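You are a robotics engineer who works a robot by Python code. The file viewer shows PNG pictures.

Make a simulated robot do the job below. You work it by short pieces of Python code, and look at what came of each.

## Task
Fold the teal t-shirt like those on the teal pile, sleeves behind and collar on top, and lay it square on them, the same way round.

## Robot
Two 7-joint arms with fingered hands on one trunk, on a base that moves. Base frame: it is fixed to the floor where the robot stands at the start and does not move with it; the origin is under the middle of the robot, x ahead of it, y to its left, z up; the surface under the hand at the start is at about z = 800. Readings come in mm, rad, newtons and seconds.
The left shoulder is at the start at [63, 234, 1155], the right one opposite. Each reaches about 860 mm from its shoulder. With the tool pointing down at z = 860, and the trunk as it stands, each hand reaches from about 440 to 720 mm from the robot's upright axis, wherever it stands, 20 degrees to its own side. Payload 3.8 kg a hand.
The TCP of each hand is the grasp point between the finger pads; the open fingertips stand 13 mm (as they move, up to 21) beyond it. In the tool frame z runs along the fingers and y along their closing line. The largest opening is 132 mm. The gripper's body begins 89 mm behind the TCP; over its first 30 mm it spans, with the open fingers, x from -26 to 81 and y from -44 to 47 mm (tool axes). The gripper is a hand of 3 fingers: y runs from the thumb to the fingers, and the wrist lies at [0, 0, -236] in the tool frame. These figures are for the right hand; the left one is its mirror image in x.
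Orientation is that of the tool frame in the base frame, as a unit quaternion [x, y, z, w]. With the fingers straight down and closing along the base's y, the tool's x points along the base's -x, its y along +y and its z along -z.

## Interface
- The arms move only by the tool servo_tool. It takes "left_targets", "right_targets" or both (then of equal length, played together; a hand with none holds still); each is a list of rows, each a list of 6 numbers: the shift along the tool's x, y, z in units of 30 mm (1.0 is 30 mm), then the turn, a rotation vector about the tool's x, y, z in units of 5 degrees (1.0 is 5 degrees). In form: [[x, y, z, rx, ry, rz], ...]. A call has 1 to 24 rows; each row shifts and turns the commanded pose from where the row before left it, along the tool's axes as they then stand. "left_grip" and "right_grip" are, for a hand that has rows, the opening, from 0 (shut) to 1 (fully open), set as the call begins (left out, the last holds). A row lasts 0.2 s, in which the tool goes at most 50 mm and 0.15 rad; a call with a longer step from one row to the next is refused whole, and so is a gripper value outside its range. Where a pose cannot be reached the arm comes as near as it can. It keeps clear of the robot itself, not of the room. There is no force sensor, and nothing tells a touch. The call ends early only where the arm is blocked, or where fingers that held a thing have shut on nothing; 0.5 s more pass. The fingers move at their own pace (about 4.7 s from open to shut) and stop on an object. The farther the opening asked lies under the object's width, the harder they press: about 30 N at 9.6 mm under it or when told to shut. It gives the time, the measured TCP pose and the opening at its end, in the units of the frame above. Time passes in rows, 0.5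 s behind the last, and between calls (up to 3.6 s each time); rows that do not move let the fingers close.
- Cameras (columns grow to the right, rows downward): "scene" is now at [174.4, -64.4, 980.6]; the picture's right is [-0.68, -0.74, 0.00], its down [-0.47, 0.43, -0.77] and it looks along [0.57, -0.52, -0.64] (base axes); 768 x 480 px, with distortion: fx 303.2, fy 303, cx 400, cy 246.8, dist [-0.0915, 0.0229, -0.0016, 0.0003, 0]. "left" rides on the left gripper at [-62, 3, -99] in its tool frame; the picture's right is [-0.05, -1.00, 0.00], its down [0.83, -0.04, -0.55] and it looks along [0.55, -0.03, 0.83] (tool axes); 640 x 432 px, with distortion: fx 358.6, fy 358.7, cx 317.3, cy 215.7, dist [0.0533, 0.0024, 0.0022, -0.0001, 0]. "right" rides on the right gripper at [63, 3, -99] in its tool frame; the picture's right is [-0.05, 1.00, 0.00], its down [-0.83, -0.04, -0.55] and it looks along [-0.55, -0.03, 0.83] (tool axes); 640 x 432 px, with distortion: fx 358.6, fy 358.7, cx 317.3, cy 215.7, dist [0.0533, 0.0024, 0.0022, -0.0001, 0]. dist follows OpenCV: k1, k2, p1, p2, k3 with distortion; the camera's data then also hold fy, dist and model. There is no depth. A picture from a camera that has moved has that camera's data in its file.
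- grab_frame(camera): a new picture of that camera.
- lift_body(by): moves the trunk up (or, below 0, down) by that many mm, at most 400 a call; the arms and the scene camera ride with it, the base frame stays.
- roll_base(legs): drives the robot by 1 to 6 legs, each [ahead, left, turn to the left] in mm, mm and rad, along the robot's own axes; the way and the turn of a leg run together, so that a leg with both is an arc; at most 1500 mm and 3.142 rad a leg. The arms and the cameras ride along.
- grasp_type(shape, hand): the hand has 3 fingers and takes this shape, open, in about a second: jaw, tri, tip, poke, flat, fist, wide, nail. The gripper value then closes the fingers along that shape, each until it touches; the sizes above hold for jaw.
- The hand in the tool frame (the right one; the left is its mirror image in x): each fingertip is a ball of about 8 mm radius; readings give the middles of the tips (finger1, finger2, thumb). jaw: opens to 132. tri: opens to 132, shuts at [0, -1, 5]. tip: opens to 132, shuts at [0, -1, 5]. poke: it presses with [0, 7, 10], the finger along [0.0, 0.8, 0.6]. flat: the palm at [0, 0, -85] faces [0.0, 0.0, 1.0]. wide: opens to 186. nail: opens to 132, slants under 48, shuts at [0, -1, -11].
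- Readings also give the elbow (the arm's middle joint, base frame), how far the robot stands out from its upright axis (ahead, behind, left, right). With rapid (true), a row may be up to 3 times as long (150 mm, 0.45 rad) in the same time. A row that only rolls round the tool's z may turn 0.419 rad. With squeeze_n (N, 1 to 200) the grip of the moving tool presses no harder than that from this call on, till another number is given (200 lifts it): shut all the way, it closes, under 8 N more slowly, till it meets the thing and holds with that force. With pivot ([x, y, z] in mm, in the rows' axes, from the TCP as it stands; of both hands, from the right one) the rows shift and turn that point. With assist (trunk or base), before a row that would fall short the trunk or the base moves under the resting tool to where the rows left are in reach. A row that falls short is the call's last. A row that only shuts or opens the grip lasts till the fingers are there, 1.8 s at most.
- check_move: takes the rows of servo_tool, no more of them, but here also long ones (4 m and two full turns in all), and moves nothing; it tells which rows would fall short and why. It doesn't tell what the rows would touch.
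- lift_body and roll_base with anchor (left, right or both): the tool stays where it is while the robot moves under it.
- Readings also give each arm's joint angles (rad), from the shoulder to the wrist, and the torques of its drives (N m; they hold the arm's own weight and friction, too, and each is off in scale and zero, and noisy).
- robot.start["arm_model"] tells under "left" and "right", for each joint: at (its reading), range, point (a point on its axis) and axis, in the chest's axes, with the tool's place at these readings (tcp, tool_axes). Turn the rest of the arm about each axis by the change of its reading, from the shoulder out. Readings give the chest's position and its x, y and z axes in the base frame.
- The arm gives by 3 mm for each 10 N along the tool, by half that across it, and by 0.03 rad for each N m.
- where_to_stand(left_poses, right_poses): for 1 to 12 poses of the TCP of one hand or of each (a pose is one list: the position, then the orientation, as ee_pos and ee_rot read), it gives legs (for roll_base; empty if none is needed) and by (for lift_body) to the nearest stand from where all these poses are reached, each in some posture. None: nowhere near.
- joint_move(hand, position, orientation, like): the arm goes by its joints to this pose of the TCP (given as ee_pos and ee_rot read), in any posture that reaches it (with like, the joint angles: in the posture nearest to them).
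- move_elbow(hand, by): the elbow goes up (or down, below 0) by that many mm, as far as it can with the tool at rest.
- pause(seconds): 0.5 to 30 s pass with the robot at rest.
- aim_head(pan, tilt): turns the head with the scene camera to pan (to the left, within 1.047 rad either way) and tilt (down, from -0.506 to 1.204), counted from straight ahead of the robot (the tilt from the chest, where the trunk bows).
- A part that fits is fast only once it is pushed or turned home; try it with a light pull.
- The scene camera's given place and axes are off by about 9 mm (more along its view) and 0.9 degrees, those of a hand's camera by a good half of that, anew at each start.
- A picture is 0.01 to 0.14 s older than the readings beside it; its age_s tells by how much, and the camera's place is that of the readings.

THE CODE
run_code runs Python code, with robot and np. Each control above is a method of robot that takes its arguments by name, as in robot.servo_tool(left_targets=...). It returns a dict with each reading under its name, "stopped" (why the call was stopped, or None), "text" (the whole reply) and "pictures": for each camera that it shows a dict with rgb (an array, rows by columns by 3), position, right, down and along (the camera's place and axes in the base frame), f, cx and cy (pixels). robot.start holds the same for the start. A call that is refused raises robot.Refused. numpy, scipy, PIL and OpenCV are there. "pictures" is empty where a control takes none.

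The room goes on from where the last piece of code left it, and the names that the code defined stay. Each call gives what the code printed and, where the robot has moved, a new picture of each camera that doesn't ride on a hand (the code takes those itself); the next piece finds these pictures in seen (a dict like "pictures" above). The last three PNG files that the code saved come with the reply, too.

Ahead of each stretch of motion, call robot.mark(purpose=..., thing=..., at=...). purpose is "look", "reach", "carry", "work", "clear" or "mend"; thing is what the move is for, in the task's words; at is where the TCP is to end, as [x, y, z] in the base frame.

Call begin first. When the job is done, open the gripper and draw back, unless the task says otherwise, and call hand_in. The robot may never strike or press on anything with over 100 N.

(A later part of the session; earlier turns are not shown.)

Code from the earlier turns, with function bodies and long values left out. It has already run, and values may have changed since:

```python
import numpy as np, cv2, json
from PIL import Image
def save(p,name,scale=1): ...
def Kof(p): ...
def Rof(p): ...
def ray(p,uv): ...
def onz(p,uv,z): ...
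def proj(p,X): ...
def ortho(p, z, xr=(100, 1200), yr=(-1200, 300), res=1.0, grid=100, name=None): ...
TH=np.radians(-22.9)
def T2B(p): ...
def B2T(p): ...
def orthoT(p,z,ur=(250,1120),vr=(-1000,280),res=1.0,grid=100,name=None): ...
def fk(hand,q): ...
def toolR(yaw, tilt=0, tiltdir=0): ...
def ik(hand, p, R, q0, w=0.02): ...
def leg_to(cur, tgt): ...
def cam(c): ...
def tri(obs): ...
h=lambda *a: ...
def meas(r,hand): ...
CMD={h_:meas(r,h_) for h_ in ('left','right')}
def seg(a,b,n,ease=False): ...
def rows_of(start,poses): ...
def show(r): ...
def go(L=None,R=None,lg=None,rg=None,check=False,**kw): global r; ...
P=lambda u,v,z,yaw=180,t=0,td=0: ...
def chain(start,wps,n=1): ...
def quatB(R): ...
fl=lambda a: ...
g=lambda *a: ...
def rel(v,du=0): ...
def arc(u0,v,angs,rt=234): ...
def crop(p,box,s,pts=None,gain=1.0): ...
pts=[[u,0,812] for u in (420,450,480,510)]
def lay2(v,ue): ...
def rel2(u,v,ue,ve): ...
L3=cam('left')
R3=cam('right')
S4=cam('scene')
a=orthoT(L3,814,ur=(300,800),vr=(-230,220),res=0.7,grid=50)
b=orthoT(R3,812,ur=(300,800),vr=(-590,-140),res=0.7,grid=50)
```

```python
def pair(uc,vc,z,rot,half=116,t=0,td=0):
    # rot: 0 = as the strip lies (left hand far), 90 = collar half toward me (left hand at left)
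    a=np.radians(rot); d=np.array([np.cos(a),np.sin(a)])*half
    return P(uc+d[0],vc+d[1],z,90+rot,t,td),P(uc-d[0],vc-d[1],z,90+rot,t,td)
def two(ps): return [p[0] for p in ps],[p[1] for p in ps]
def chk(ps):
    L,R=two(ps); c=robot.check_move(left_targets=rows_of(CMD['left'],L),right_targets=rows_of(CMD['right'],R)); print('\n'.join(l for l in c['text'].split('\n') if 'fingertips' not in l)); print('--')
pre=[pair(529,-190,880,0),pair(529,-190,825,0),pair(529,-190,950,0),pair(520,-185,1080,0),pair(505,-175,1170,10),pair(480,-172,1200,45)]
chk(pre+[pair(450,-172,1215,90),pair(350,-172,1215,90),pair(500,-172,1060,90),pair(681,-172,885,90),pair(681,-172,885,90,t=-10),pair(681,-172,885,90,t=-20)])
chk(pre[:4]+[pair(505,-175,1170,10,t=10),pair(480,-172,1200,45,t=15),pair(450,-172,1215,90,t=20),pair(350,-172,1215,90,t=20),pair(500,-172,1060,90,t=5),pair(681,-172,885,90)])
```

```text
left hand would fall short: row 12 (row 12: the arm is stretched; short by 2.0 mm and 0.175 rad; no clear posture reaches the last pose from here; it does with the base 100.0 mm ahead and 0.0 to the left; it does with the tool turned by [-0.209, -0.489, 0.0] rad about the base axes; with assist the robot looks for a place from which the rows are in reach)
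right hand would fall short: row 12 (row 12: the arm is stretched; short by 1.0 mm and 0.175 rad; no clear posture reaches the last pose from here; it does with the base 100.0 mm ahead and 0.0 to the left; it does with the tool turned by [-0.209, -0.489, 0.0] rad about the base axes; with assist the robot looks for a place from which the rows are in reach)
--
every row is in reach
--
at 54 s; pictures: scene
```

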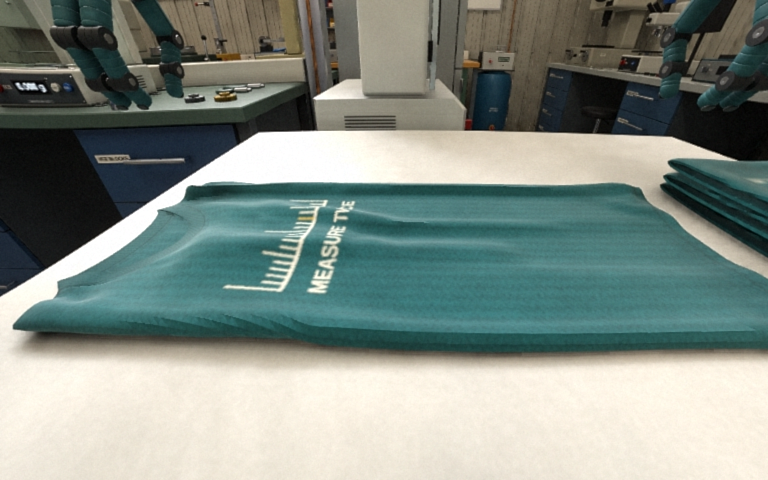

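```python
robot.mark(purpose="reach",thing="teal t-shirt",at=fl(T2B([645,-190,830])))
r=robot.aim_head(pan=0.0,tilt=1.05); S5=cam('scene'); save(S5,'s.png',1.5)
a,b=pair(529,-190,885,0)
go(L=seg(CMD['left'],a,14,True),R=seg(CMD['right'],b,14,True),lg=0.45,rg=0.45)
L3=cam('left'); R3=cam('right')
a=orthoT(L3,813,ur=(330,730),vr=(-400,20),res=0.65,grid=50); b=orthoT(R3,813,ur=(330,730),vr=(-400,20),res=0.65,grid=50)
Image.fromarray(np.hstack([a,b])).save('o_lr.png'); Image.fromarray(np.hstack([L3['rgb'],R3['rgb']])).save('lr.png')
```

```text
t 60.0 stopped None chest [  65. -173. 1139.]
left [ 645.3 -191.1  885.2] err [ 0.3 -1.1  0.2] [0.3 0.1 0.1] open 58.3 [[-11.4, 37.1, 5.4], [12.5, 36.7, 5.2], [0.4, -38.2, 4.0]] 
   q [1.868, 0.328, -1.351, 0.803, -1.546, 1.51, -0.709] tau [18.95, 5.31, 5.6, -1.28, 0.13, 0.07, 0.09] elbow [ 430.   15. 1140.]
right [ 412.4 -190.5  884.8] err [-0.6 -0.5 -0.2] [-0.2 -0.2 -0.2] open 59.6 [[12.0, 37.7, 5.0], [-11.8, 37.3, 5.1], [-0.6, -39.5, 4.1]] 
   q [2.588, 0.504, -2.264, 2.037, -0.99, 0.611, 3.019] tau [14.3, 6.09, 3.12, -2.51, -0.06, 0.03, -0.08] elbow [ 364. -367. 1356.]
at 60 s; pictures: scene, s.png, o_lr.png, lr.png
```

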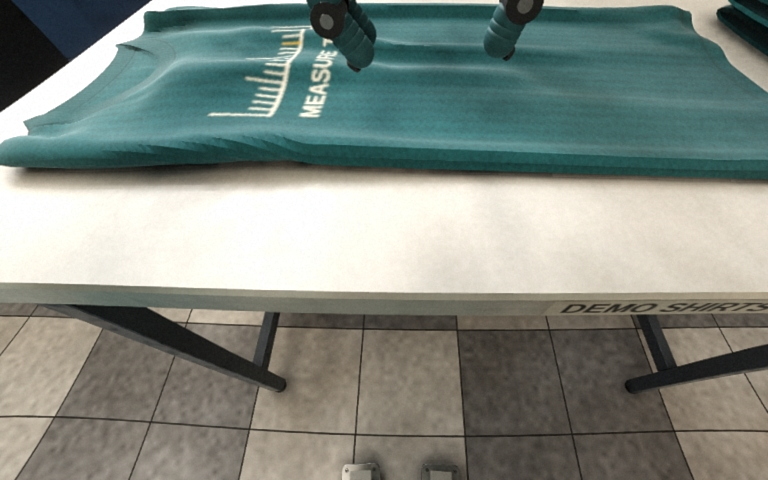

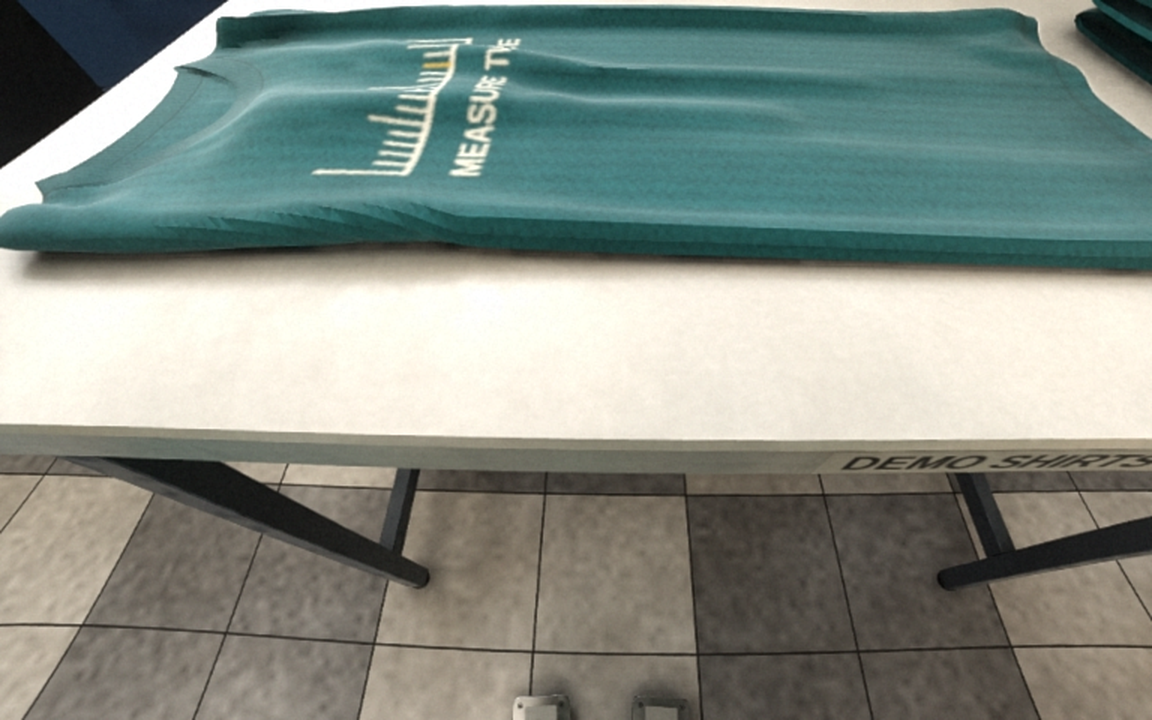

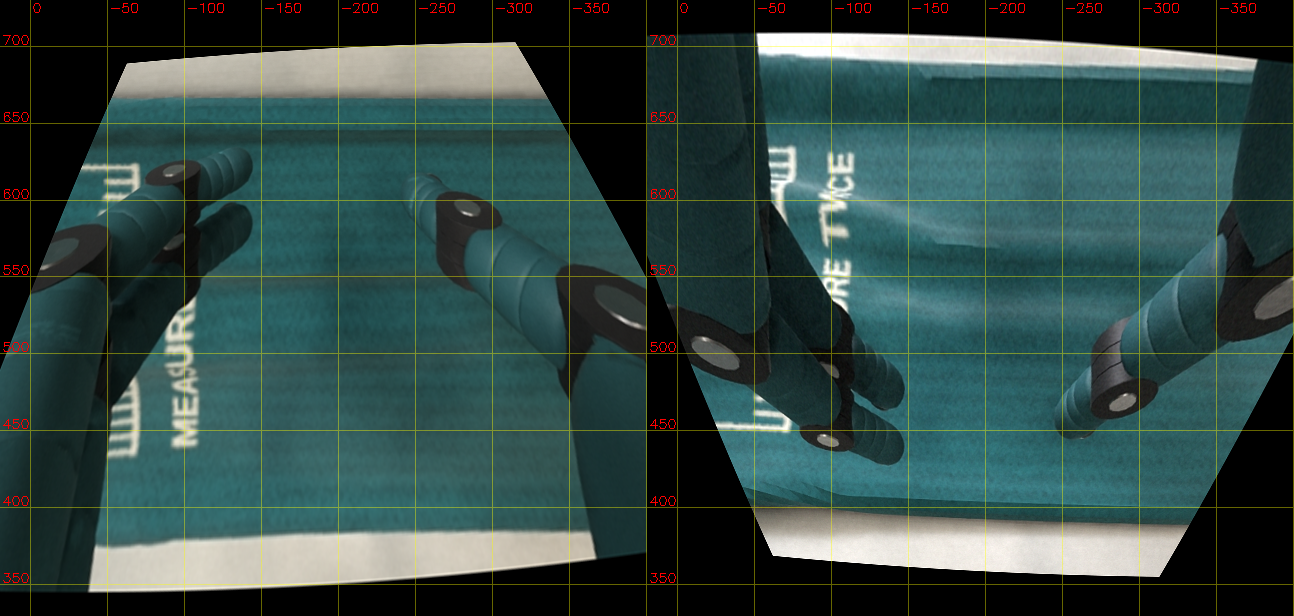

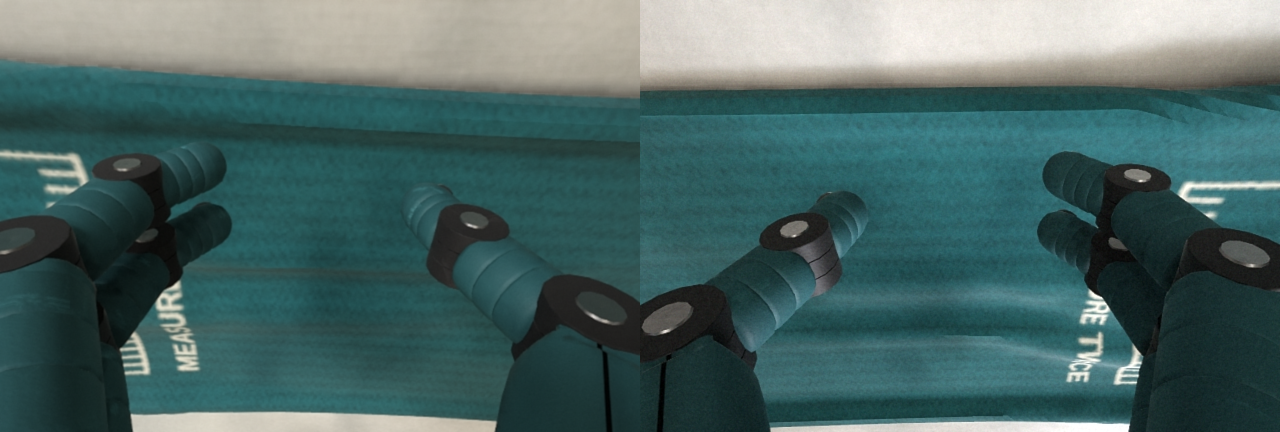

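```python
print('feet',B2T(onz(S5,[g(540,696),g(660,696),g(950,580)],20)).round())
HW=109; UC=527
chk([pair(UC,-190,820,0,HW),pair(UC,-190,950,0,HW),pair(520,-185,1080,0,HW),pair(505,-175,1170,10,HW),pair(480,-172,1200,45,HW),pair(450,-172,1220,90,HW),pair(340,-172,1220,90,HW),pair(500,-172,1060,90,HW),pair(681,-172,885,90,HW,t=-10)])
a,b=pair(UC,-190,834,0,HW); a2,b2=pair(UC,-190,827,0,HW); a3,b3=pair(UC,-190,822,0,HW)
go(L=seg(CMD['left'],a,3,True)+[a2,a3],R=seg(CMD['right'],b,3,True)+[b2,b3])
L3=cam('left'); R3=cam('right'); Image.fromarray(np.hstack([L3['rgb'],R3['rgb']])).save('lr.png')
```

```text
feet [[ 157.  -68.   20.]
 [ 157. -275.   20.]
 [ 333. -865.   20.]]
left hand would fall short: row 9 (row 9: the arm is stretched; short by 4.0 mm and 0.0 rad; the last pose is in reach with the trunk moved by -50.0 mm; with assist the robot looks for a place from which the rows are in reach)
--
t 61.4 stopped None chest [  64. -172. 1139.]
left [ 635.9 -191.2  823.7] err [-0.1 -1.2  1.7] [0.  0.  0.1] open 58.7 [[-11.4, 37.1, 5.4], [12.5, 36.7, 5.2], [0.4, -38.2, 4.0]] 
   q [1.773, 0.309, -1.386, 0.826, -1.59, 1.414, -0.684] tau [16.92, 3.79, 5.01, -1.41, 0.14, 0.01, 0.06] elbow [ 428.   18. 1107.]
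right [ 417.6 -189.9  823.1] err [-0.4  0.1  1.1] [-0.2 -0.2 -0.1] open 59.6 [[12.0, 37.7, 5.0], [-11.8, 37.3, 5.1], [-0.6, -39.5, 4.1]] 
   q [2.525, 0.335, -2.396, 1.972, -0.981, 0.424, 3.016] tau [14.33, 5.74, 1.76, -1.77, 0.0, -0.1, 0.0] elbow [ 375. -322. 1324.]
at 61 s; pictures: scene, lr.png
```

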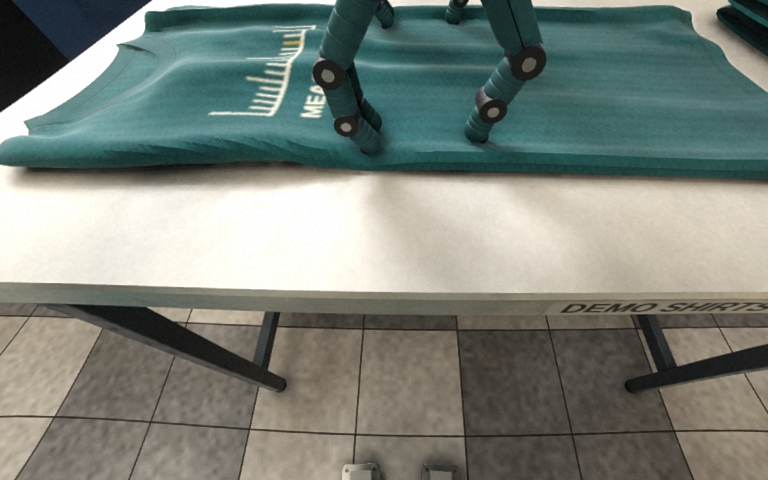

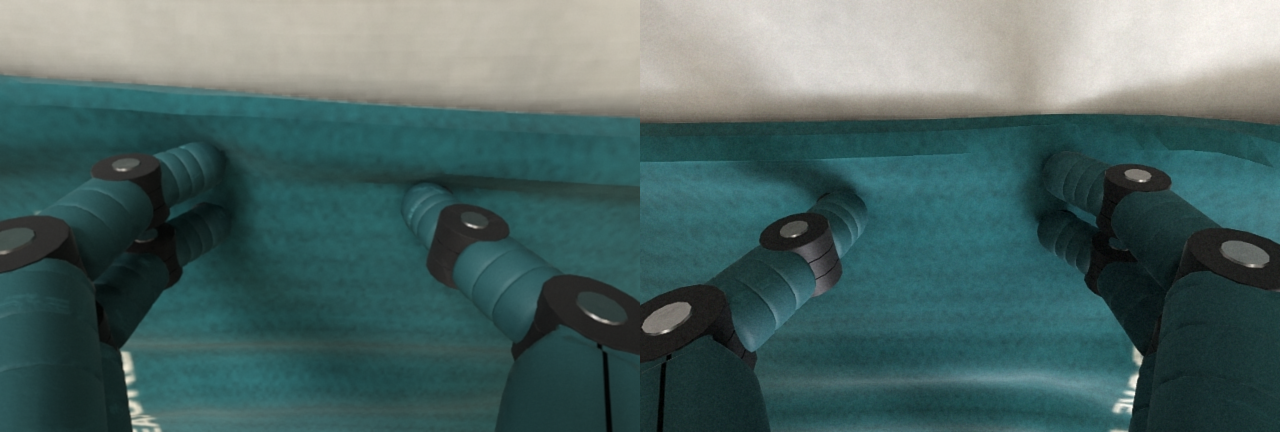

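```python
robot.mark(purpose="work",thing="teal t-shirt",at=fl(T2B([636,-190,820])))
a,b=P(636,-190,820.3,90),P(418,-190,819.7,90)
go(L=[a]*13,R=[b]*13,lg=0,rg=0)
L3=cam('left'); R3=cam('right'); save(L3,'l.png',1.5); save(R3,'r.png',1.5)
```

```text
t 64.6 stopped None chest [  64. -172. 1139.]
left [ 635.9 -191.   823.3] err [-0.1 -1.   3. ] [-0.1 -0.1  0.1] open 5.8 [[-11.2, 10.1, 5.4], [12.3, 8.8, 4.0], [-0.3, -9.4, 2.5]] 
   q [1.773, 0.311, -1.386, 0.831, -1.592, 1.412, -0.682] tau [15.84, 3.72, 4.78, -1.2, 0.13, -0.07, 0.03] elbow [ 428.   18. 1107.]
right [ 417.5 -190.4  821.8] err [-0.5 -0.4  2.1] [-0.  -0.4 -0.2] open 4.0 [[11.9, 11.6, 4.5], [-12.1, 11.8, 3.6], [-0.3, -9.6, 4.6]] 
   q [2.525, 0.332, -2.4, 1.974, -0.983, 0.415, 3.021] tau [14.09, 5.07, 1.44, -1.51, 0.04, 0.02, 0.01] elbow [ 374. -321. 1323.]
at 65 s; pictures: scene, l.png, r.png
```

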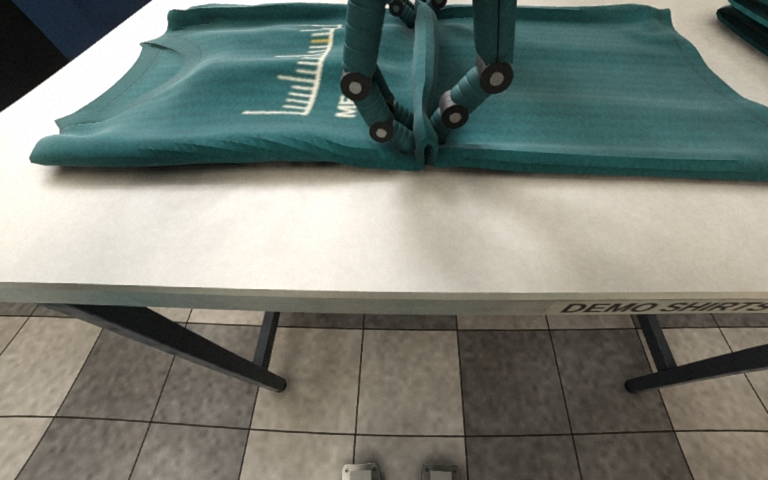

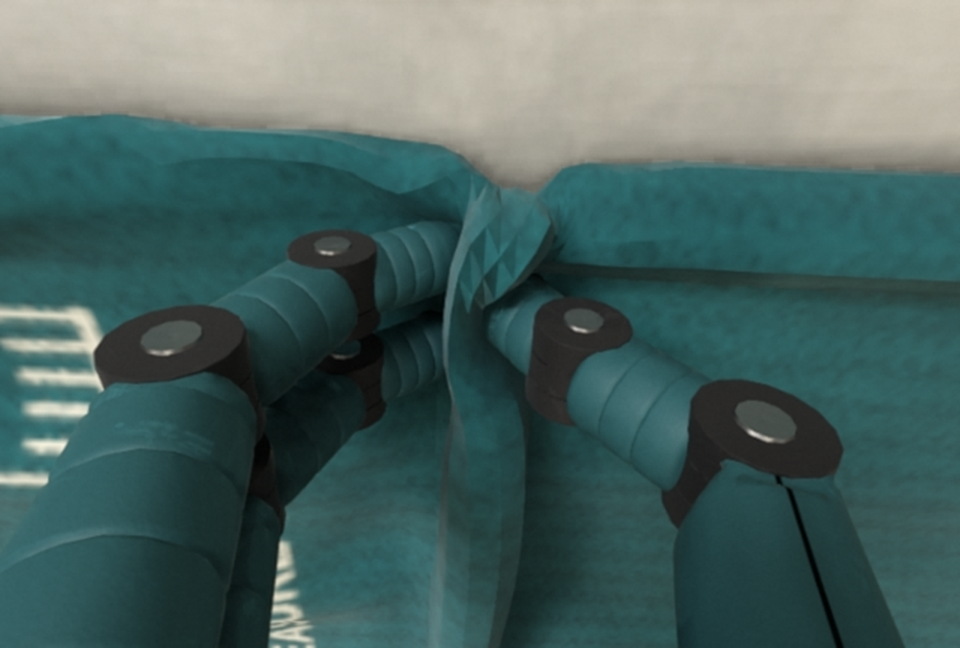

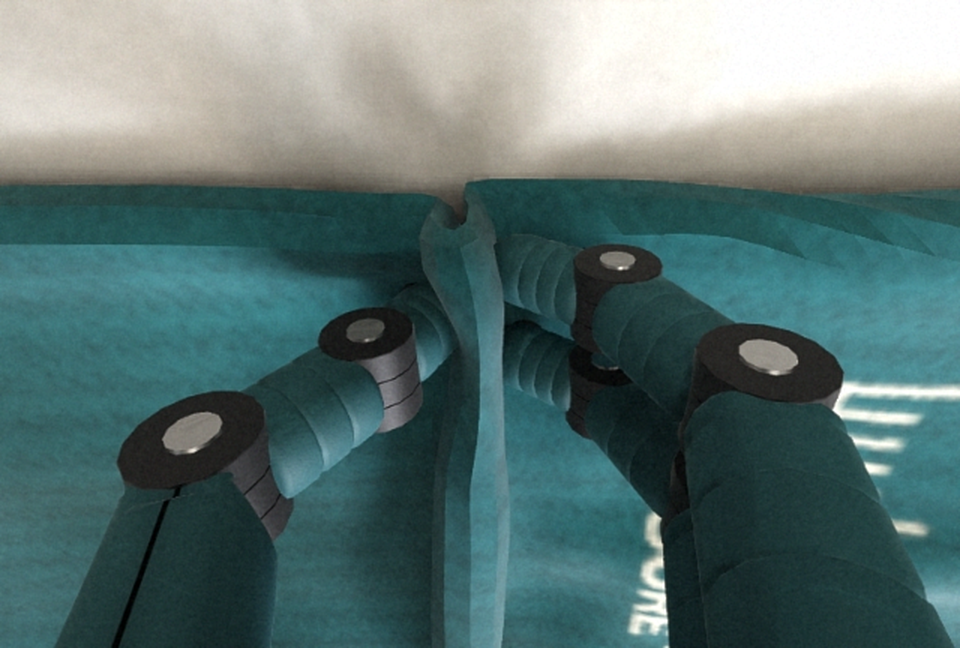

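```python
robot.mark(purpose="carry",thing="teal t-shirt",at=fl(T2B([620,-150,1175])))
r=robot.aim_head(pan=0.0,tilt=0.35)
HW=110
ps=[pair(UC,-190,z,0,HW) for z in (828,842,862,886,912,938,960)]
go(*two(ps))
L3=cam('left'); R3=cam('right'); Image.fromarray(np.hstack([L3['rgb'],R3['rgb']])).save('lr.png')
```

```text
t 68.3 stopped None chest [  65. -172. 1139.]
left [ 636.7 -190.2  960.5] err [-0.3 -0.2  0.5] [-0.1  0.1 -0.1] open 6.3 [[-12.4, 8.8, 4.5], [11.7, 10.6, 3.3], [-0.7, -9.5, 1.9]] 
   q [1.967, 0.396, -1.306, 0.883, -1.492, 1.616, -0.665] tau [18.72, 4.62, 6.06, -1.71, 0.26, 0.02, 0.08] elbow [ 431.   27. 1181.]
right [ 416.1 -190.3  960.2] err [-0.9 -0.3  0.2] [-0.1 -0.1 -0.1] open 3.8 [[11.9, 11.6, 4.5], [-12.1, 11.8, 3.6], [-0.3, -9.6, 4.6]] 
   q [2.73, 0.611, -2.227, 2.021, -0.78, 0.763, 2.84] tau [13.64, 4.79, 3.29, -3.56, 0.1, -0.06, 0.0] elbow [ 329. -394. 1397.]
at 70 s; pictures: scene, lr.png
```

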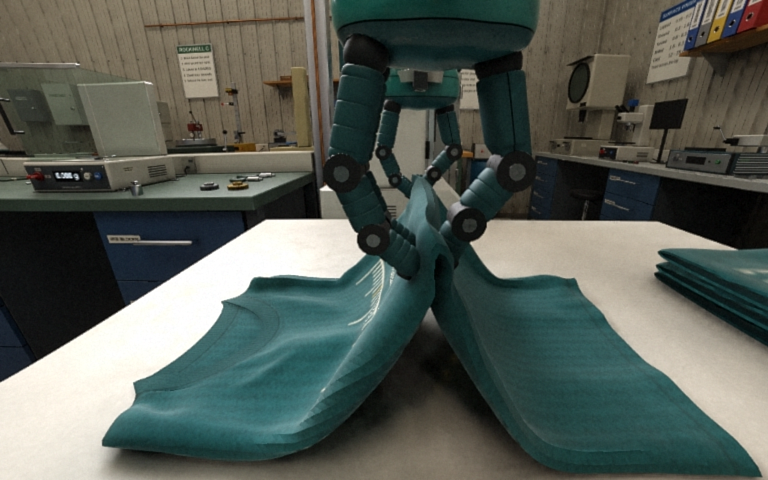

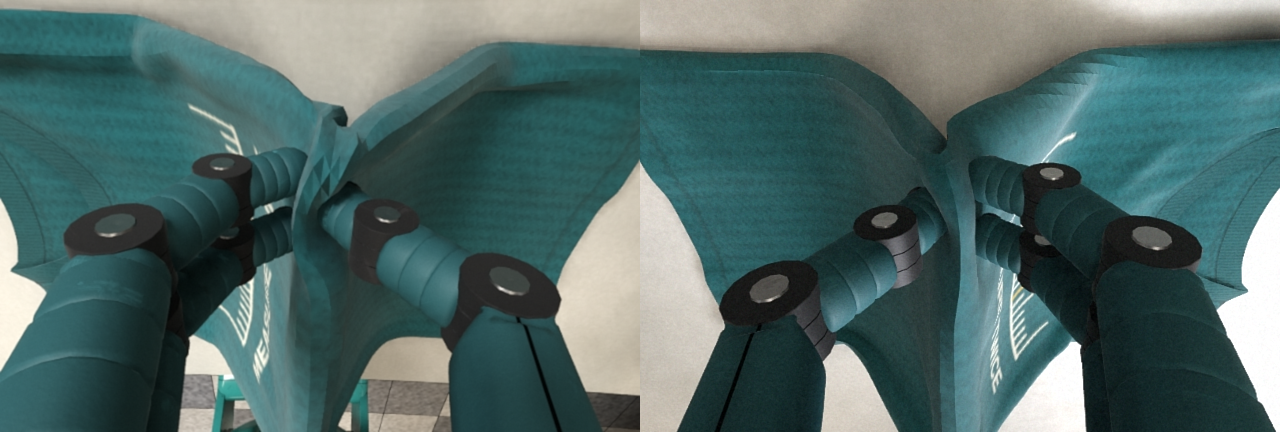

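```python
def lerp_pairs(keys,ns):
    out=[]
    for (k0,k1,n) in zip(keys[:-1],keys[1:],ns):
        for i in range(1,n+1):
            k=np.array(k0,float)+(np.array(k1,float)-np.array(k0,float))*i/n
            out.append(pair(k[0],k[1],k[2],k[3],HW,t=k[4]))
    return out
up=lerp_pairs([(UC,-190,960,0,0),(522,-188,1080,0,0),(510,-180,1150,2,0),(503,-176,1175,6,0)],[5,3,2])
turn=lerp_pairs([(503,-176,1175,6,0),(485,-172,1205,40,0),(460,-172,1225,90,0)],[6,8])
chk(up+turn)
go(*two(up))
L3=cam('left'); R3=cam('right'); Image.fromarray(np.hstack([L3['rgb'],R3['rgb']])).save('lr.png'); S6=cam('scene'); Image.fromarray(crop(S6,(150,0,650,480),2.2,None,1.5)).save('s.png')
```

```text
every row is in reach
--
t 76.8 stopped None chest [  65. -172. 1139.]
left [ 612.9 -165.  1175.7] err [ 0.5 -0.5  0.7] [-0.2 -0.1 -0. ] open 6.1 [[-12.4, 8.8, 4.5], [11.7, 10.6, 3.3], [1.1, -8.4, 1.9]] 
   q [2.307, 0.424, -1.222, 0.632, -1.379, 1.958, -0.691] tau [17.25, 5.29, 4.49, -2.32, 0.17, 0.11, 0.03] elbow [ 397.    6. 1294.]
right [ 393.2 -187.8 1175.1] err [-0.4 -0.3  0.1] [0.1 0.1 0.1] open 3.8 [[11.9, 11.6, 4.5], [-12.1, 11.8, 3.6], [-0.1, -7.7, 4.3]] 
   q [2.834, 0.871, -1.815, 1.777, -0.646, 1.442, 2.724] tau [11.61, 2.91, 3.85, -4.94, 0.1, 0.08, -0.08] elbow [ 285. -467. 1426.]
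at 79 s; pictures: scene, lr.png, s.png
```

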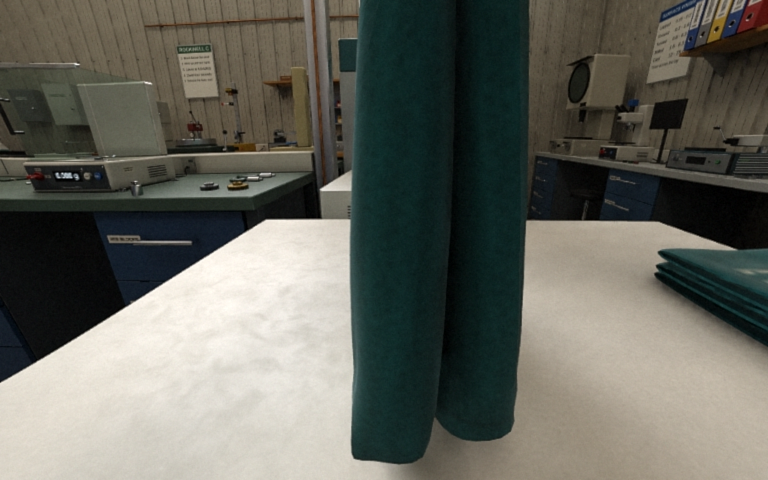

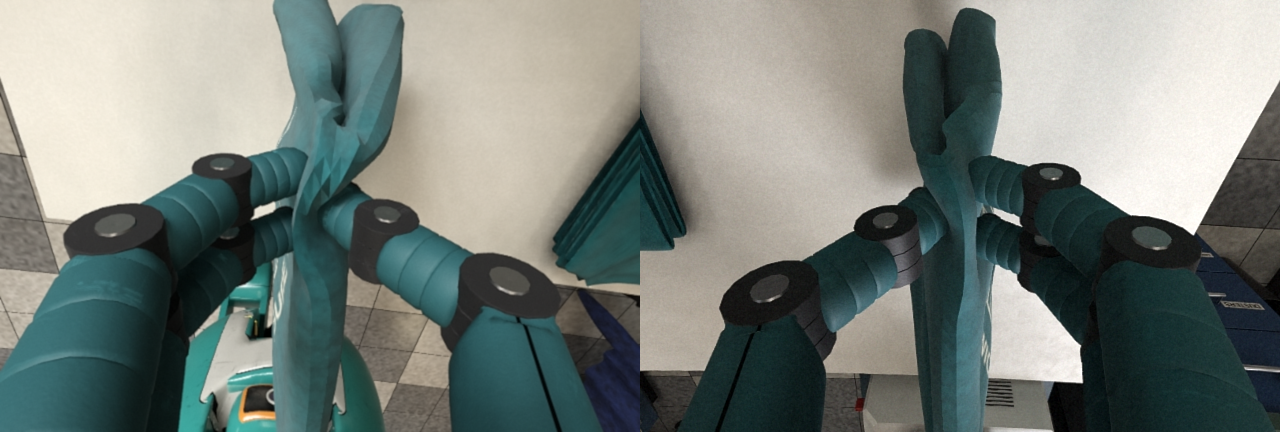

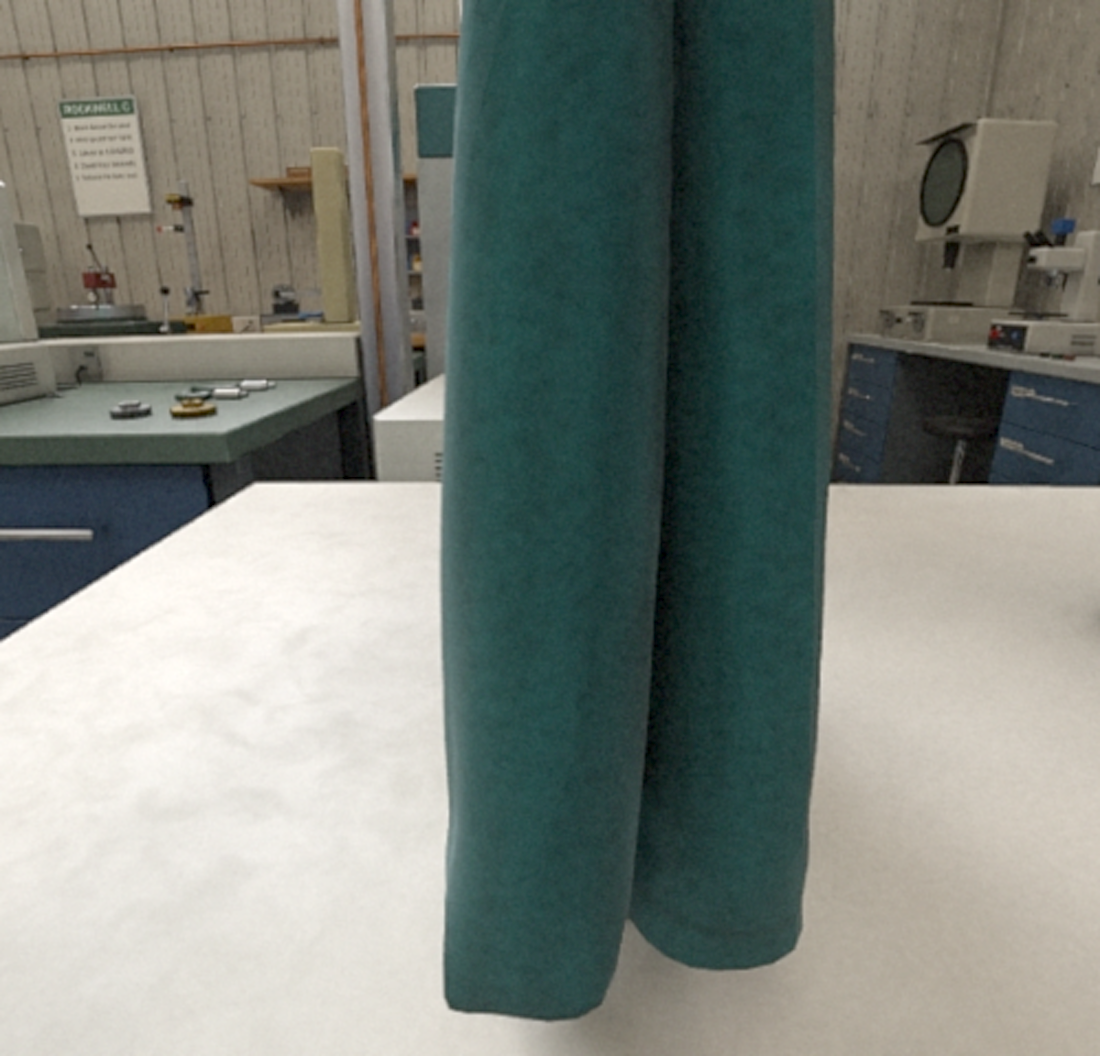

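```python
robot.mark(purpose="carry",thing="teal t-shirt",at=fl(T2B([460,-62,1225])))
go(*two(turn))
L3=cam('left'); R3=cam('right'); Image.fromarray(np.hstack([L3['rgb'],R3['rgb']])).save('lr.png'); S6=cam('scene'); Image.fromarray(crop(S6,(100,0,700,480),2,None,1.5)).save('s.png')
print(r['robot x, y, heading'],r['stands out'])
```

```text
t 82.9 stopped None chest [  65. -172. 1139.]
left [ 460.2  -62.8 1225.1] err [ 0.2 -0.8  0.1] [-0.1 -0.3 -0.2] open 5.9 [[-12.4, 8.8, 4.5], [11.7, 10.6, 3.3], [1.1, -8.4, 1.9]] 
   q [2.621, 1.052, -1.595, 1.581, -0.84, 1.773, 1.098] tau [11.45, 0.93, 5.91, -5.23, 0.25, 0.3, 0.05] elbow [ 310.  184. 1381.]
right [ 459.3 -281.7 1224.6] err [-0.7  0.3 -0.4] [ 0.2 -0.1  0.1] open 3.4 [[11.9, 11.6, 4.5], [-11.6, 11.0, 4.3], [0.6, -7.3, 4.1]] 
   q [2.55, 1.054, -1.485, 1.585, -0.88, 1.817, 1.143] tau [13.66, 2.6, 4.9, -3.35, 0.04, 0.05, -0.08] elbow [ 321. -531. 1369.]
[-25.9, -174.2, -0.399] [470.0, 280.0, 420.0, 430.0]
at 85 s; pictures: scene, lr.png, s.png
```

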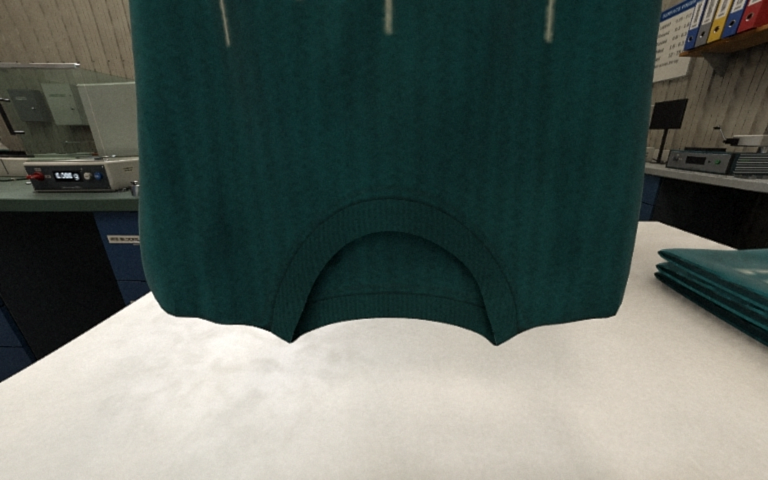

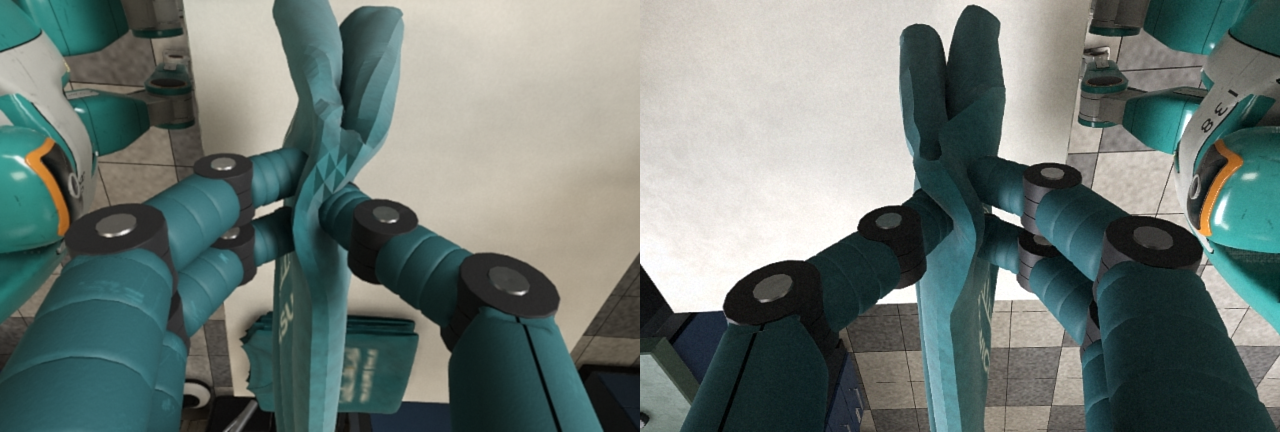

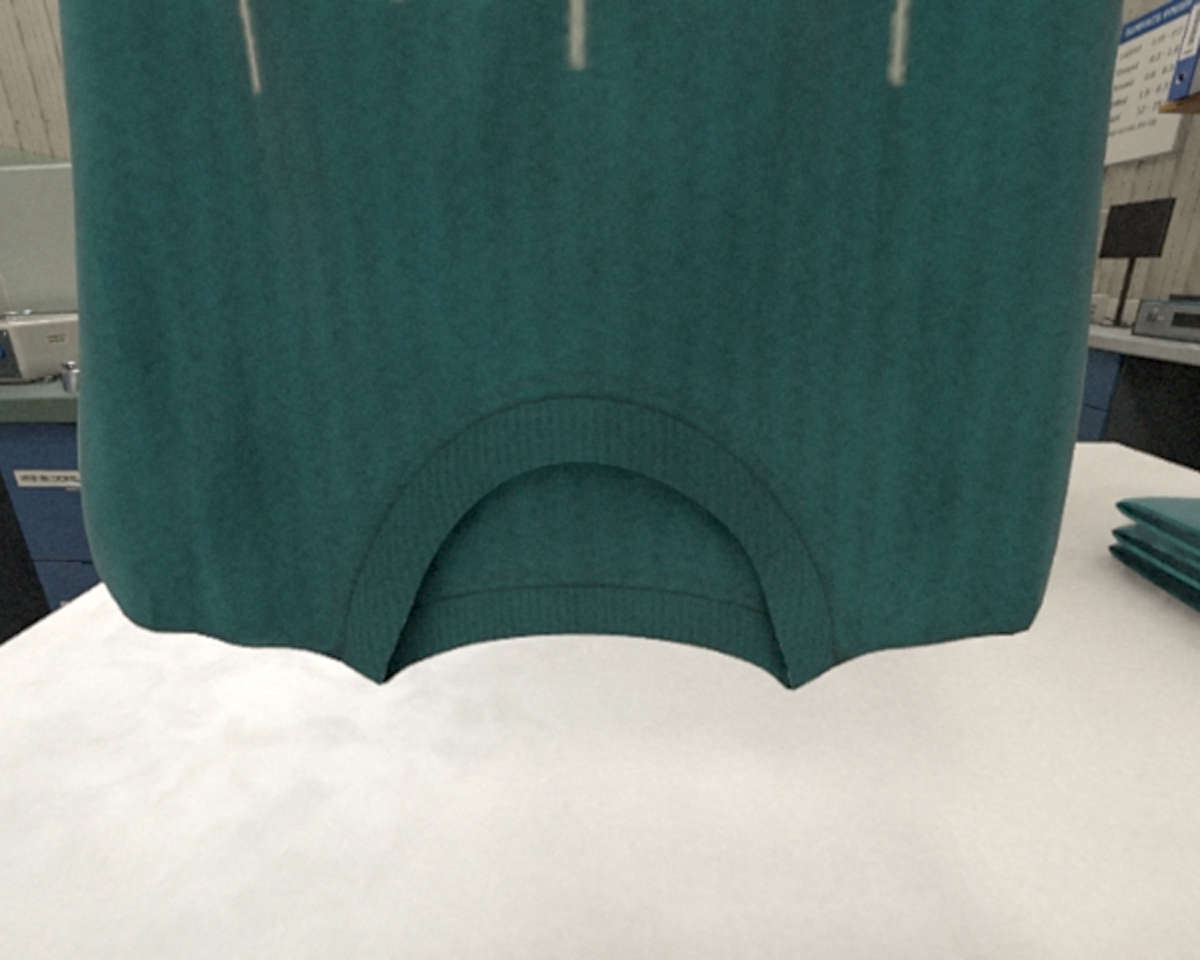

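```python
def onu(p,uv,u):
    d=B2T(ray(p,uv)); o=B2T(p['position']); return o+d*((u-o[0])/d[:,0])[:,None]
for u in (435,450): 
    cp=onu(S6,[(291,342),(496,344),(163,314),(616,315),(388,198),(388,33),(138,150),(643,150)],u); print(u,cp.round())
print(B2T(r['robot x, y, heading'][:2]+[0]))
if cp[:2,2].min()>866:
    t=T2B([52,-710]); leg=leg_to(r['robot x, y, heading'],[t[0],t[1],TH]); print(leg)
    robot.mark(purpose="carry",thing="teal t-shirt",at=fl(T2B([468,-601,1225])))
    r=robot.roll_base(legs=[leg])
    CMD={h_:meas(r,h_) for h_ in ('left','right')}; show(r); print(r['robot x, y, heading'],B2T(r['robot x, y, heading'][:2]+[0]))
    L3=cam('left'); R3=cam('right'); Image.fromarray(np.hstack([L3['rgb'],R3['rgb']])).save('lr.png'); S7=cam('scene'); Image.fromarray(crop(S7,(0,0,768,480),2,None,1.5)).save('s.png')
    a=orthoT(L3,850,ur=(250,800),vr=(-950,-500),res=0.7,grid=50); b=orthoT(R3,850,ur=(250,800),vr=(-950,-500),res=0.7,grid=50)
    Image.fromarray(np.hstack([a,b])).save('o_lr.png')
```

```text
435 [[ 435.  -92.  875.]
 [ 435. -241.  874.]
 [ 435.    2.  897.]
 [ 435. -327.  897.]
 [ 435. -164.  980.]
 [ 435. -165. 1067.]
 [ 435.  -14. 1011.]
 [ 435. -316. 1010.]]
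450 [[ 4.500e+02 -8.600e+01  8.640e+02]
 [ 4.500e+02 -2.470e+02  8.620e+02]
 [ 4.500e+02  1.600e+01  8.870e+02]
 [ 4.500e+02 -3.400e+02  8.870e+02]
 [ 4.500e+02 -1.640e+02  9.770e+02]
 [ 4.500e+02 -1.650e+02  1.071e+03]
 [ 4.500e+02 -1.000e+00  1.010e+03]
 [ 4.500e+02 -3.280e+02  1.010e+03]]
[  43.92669011 -170.54880796    0.        ]
at 85 s; pictures: none, as the robot has not moved
```

```python
print('L lobes',B2T(onz(L3,[(277,8),(305,0),(338,30),(345,15),(372,7),(402,10)],895)).round())
print('R lobes',B2T(onz(R3,[(262,32),(280,25),(303,45),(312,30),(335,5),(358,22)],895)).round())
ps=lerp_pairs([(460,-172,1225,90,0),(435,-172,1236,90,0),(360,-172,1240,90,4),(345,-172,1240,90,5)],[2,4,2])
chk(ps+[pair(325,-172,1215,90,HW,t=5),pair(335,-172,1180,90,HW,t=5),pair(500,-172,1060,90,HW),pair(673,-172,885,90,HW,t=-10)])
robot.mark(purpose="carry",thing="teal t-shirt",at=fl(T2B([353,-601,1240])))
go(*two(ps))
t=T2B([52,-710]); leg=leg_to(r['robot x, y, heading'],[t[0],t[1],TH]); print(leg)
r=robot.roll_base(legs=[leg])
CMD={h_:meas(r,h_) for h_ in ('left','right')}; show(r); print(r['robot x, y, heading'],B2T(r['robot x, y, heading'][:2]+[0]))
L3=cam('left'); R3=cam('right'); Image.fromarray(np.hstack([L3['rgb'],R3['rgb']])).save('lr.png'); S7=cam('scene'); Image.fromarray(crop(S7,(0,0,768,480),2,None,1.5)).save('s.png')
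a=orthoT(L3,850,ur=(250,800),vr=(-950,-500),res=0.7,grid=50); b=orthoT(R3,850,ur=(250,800),vr=(-950,-500),res=0.7,grid=50)
Image.fromarray(np.hstack([a,b])).save('o_lr.png')
```

```text
L lobes [[419. -32. 895.]
 [447. -24. 895.]
 [483. -48. 895.]
 [489. -35. 895.]
 [516. -26. 895.]
 [547. -28. 895.]]
R lobes [[ 518. -294.  895.]
 [ 499. -300.  895.]
 [ 476. -280.  895.]
 [ 465. -293.  895.]
 [ 440. -315.  895.]
 [ 417. -298.  895.]]
every row is in reach
--
t 86.6 stopped None chest [  64. -172. 1139.]
left [ 345.2  -62.6 1240.7] err [ 0.2 -0.6  0.7] [ 0.1  0.3 -0.2] open 5.9 [[-12.1, 8.5, 2.8], [11.7, 10.6, 3.3], [1.1, -8.4, 1.9]] 
   q [2.766, 1.19, -1.464, 1.934, -0.712, 1.744, 1.391] tau [8.55, -0.04, 4.82, -5.94, 0.2, 0.29, 0.05] elbow [ 263.  218. 1398.]
right [ 343.9 -281.9 1239.7] err [-1.1  0.1 -0.3] [ 0.  -0.1 -0. ] open 3.4 [[11.9, 11.6, 4.5], [-11.6, 11.0, 4.3], [0.6, -7.3, 4.1]] 
   q [2.73, 1.192, -1.408, 1.946, -0.726, 1.758, 1.424] tau [9.57, 0.3, 3.74, -4.59, -0.01, 0.05, -0.12] elbow [ 269. -565. 1393.]
[7.889788631574945, -539.453917765388, -0.0006803987067014461]
t 92.5 stopped None chest [  74. -719. 1139.]
left [ 354.8 -609.6 1240.3] err [0. 0. 0.] [0. 0. 0.] open 5.9 [[-12.1, 8.5, 2.8], [11.7, 10.6, 3.3], [1.1, -8.4, 1.9]] 
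   q [2.768, 1.194, -1.463, 1.939, -0.717, 1.742, 1.393] tau [8.35, -0.21, 4.84, -5.72, 0.1, 0.23, 0.1] elbow [ 272. -327. 1398.]
right [ 353.2 -829.4 1240.2] err [0. 0. 0.] [0. 0. 0.] open 3.4 [[11.9, 11.6, 4.5], [-11.6, 11.0, 4.3], [0.6, -7.3, 4.1]] 
   q [2.73, 1.194, -1.408, 1.944, -0.724, 1.759, 1.424] tau [10.32, 0.15, 3.8, -4.77, -0.09, 0.03, -0.08] elbow [  278. -1112.  1393.]
[-230.6, -684.8, -0.401] [  54.04672653 -720.55974863    0.        ]
at 93 s; pictures: scene, lr.png, s.png, o_lr.png
```

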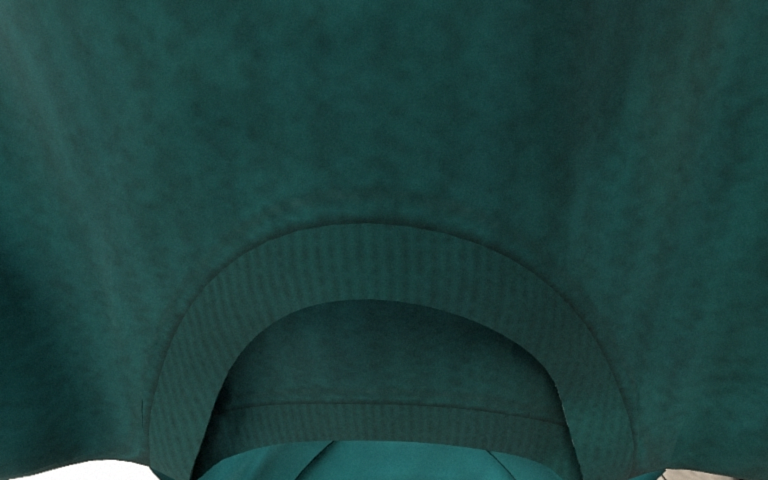

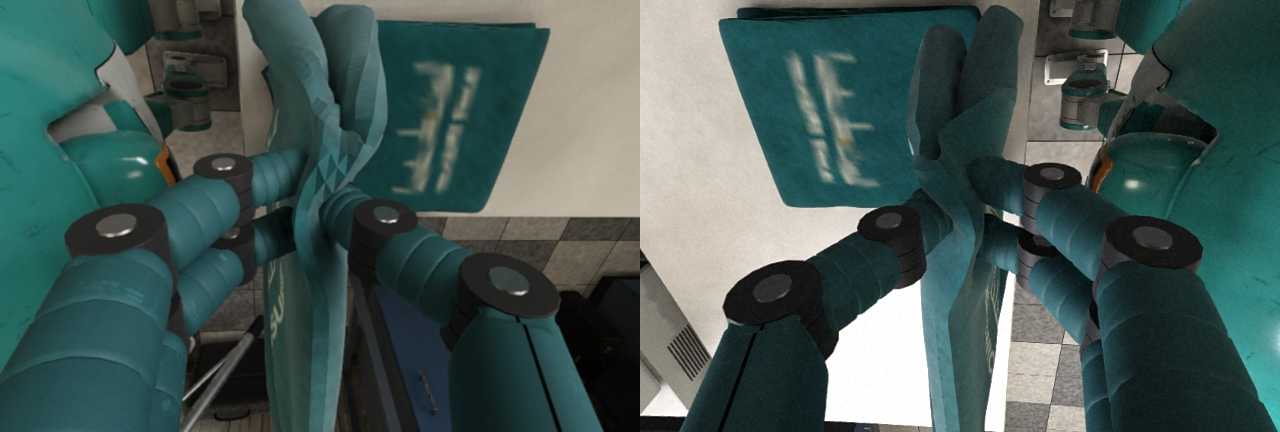

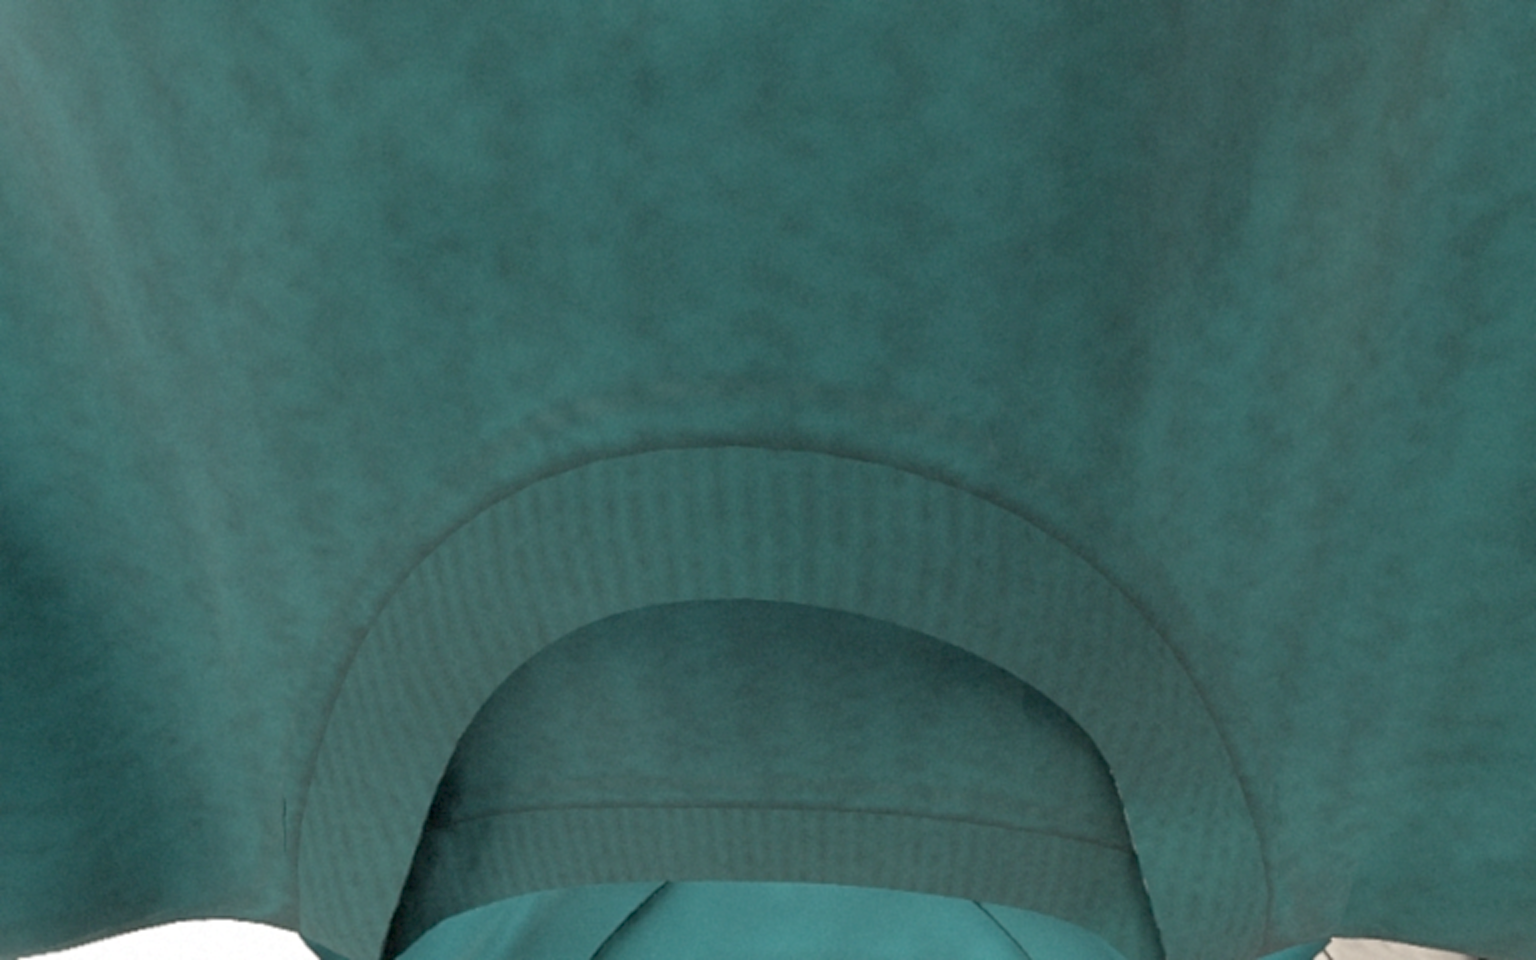

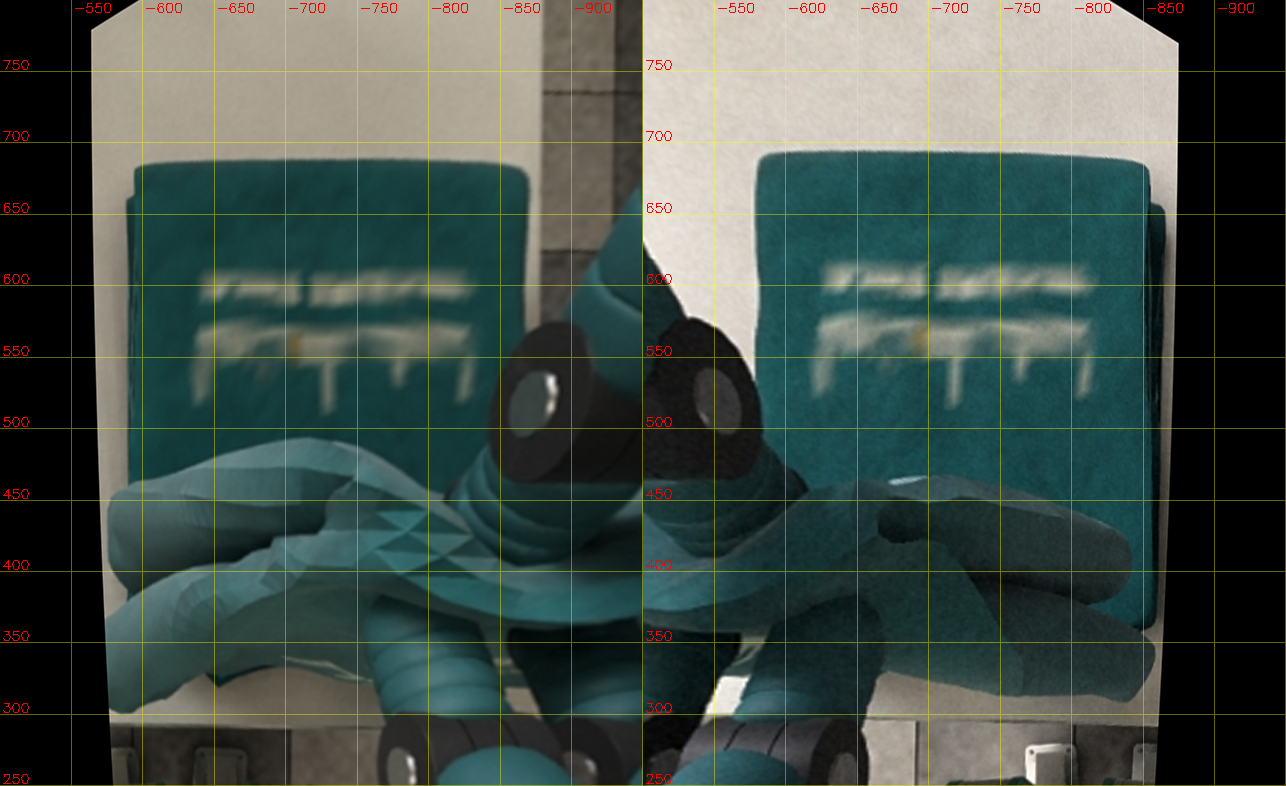

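```python
VC=-727; RO=89.6
robot.mark(purpose="carry",thing="teal t-shirt",at=fl(T2B([666,VC+110,886])))
r=robot.aim_head(pan=0.0,tilt=0.7)
path1=[(350,-722,1231,5),(344,-725,1217,5),(341,VC,1202,5),(345,VC,1188,5),(357,VC,1176,4.5),(374,VC,1164,4),(393,VC,1151,3),(412,VC,1137,2.5),(428,VC,1124,2)]
path2=[(446,VC,1109,1),(468,VC,1090,0),(492,VC,1069,-1),(516,VC,1047,-2),(540,VC,1023,-3),(563,VC,999,-4.5),(585,VC,975,-6),(605,VC,952,-7),(622,VC,932,-8),(636,VC,916,-9),(646,VC,905,-10)]
mk=lambda pth:[pair(u,v,z,RO,HW,t=t) for u,v,z,t in pth]
chk(mk(path1+path2+[(675,VC,886,-10)]))
go(*two(mk(path1)))
L3=cam('left'); R3=cam('right'); Image.fromarray(np.hstack([L3['rgb'],R3['rgb']])).save('lr.png'); S7=cam('scene'); Image.fromarray(crop(S7,(0,0,768,480),2,None,1.4)).save('s.png')
```

```text
every row is in reach
--
t 96.9 stopped None chest [  74. -719. 1138.]
left [ 428.9 -616.9 1124.1] err [0.1 0.1 0.1] [ 0.1  0.1 -0.1] open 5.9 [[-12.1, 8.5, 2.8], [11.7, 10.6, 3.3], [1.1, -8.4, 1.9]] 
   q [2.459, 1.138, -1.506, 1.995, -0.963, 1.559, 1.346] tau [11.28, 1.8, 6.11, -4.31, 0.12, 0.12, 0.14] elbow [ 333. -332. 1344.]
right [ 427.3 -836.8 1123.5] err [ 0.1  0.2 -0.5] [-0.2 -0.1  0.2] open 3.4 [[11.9, 11.6, 4.5], [-11.6, 11.0, 4.3], [0.6, -7.3, 4.1]] 
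   q [2.473, 1.185, -1.529, 2.023, -0.962, 1.559, 1.332] tau [13.26, 2.24, 5.71, -3.63, -0.11, -0.04, -0.03] elbow [  324. -1119.  1344.]
at 98 s; pictures: scene, lr.png, s.png
```

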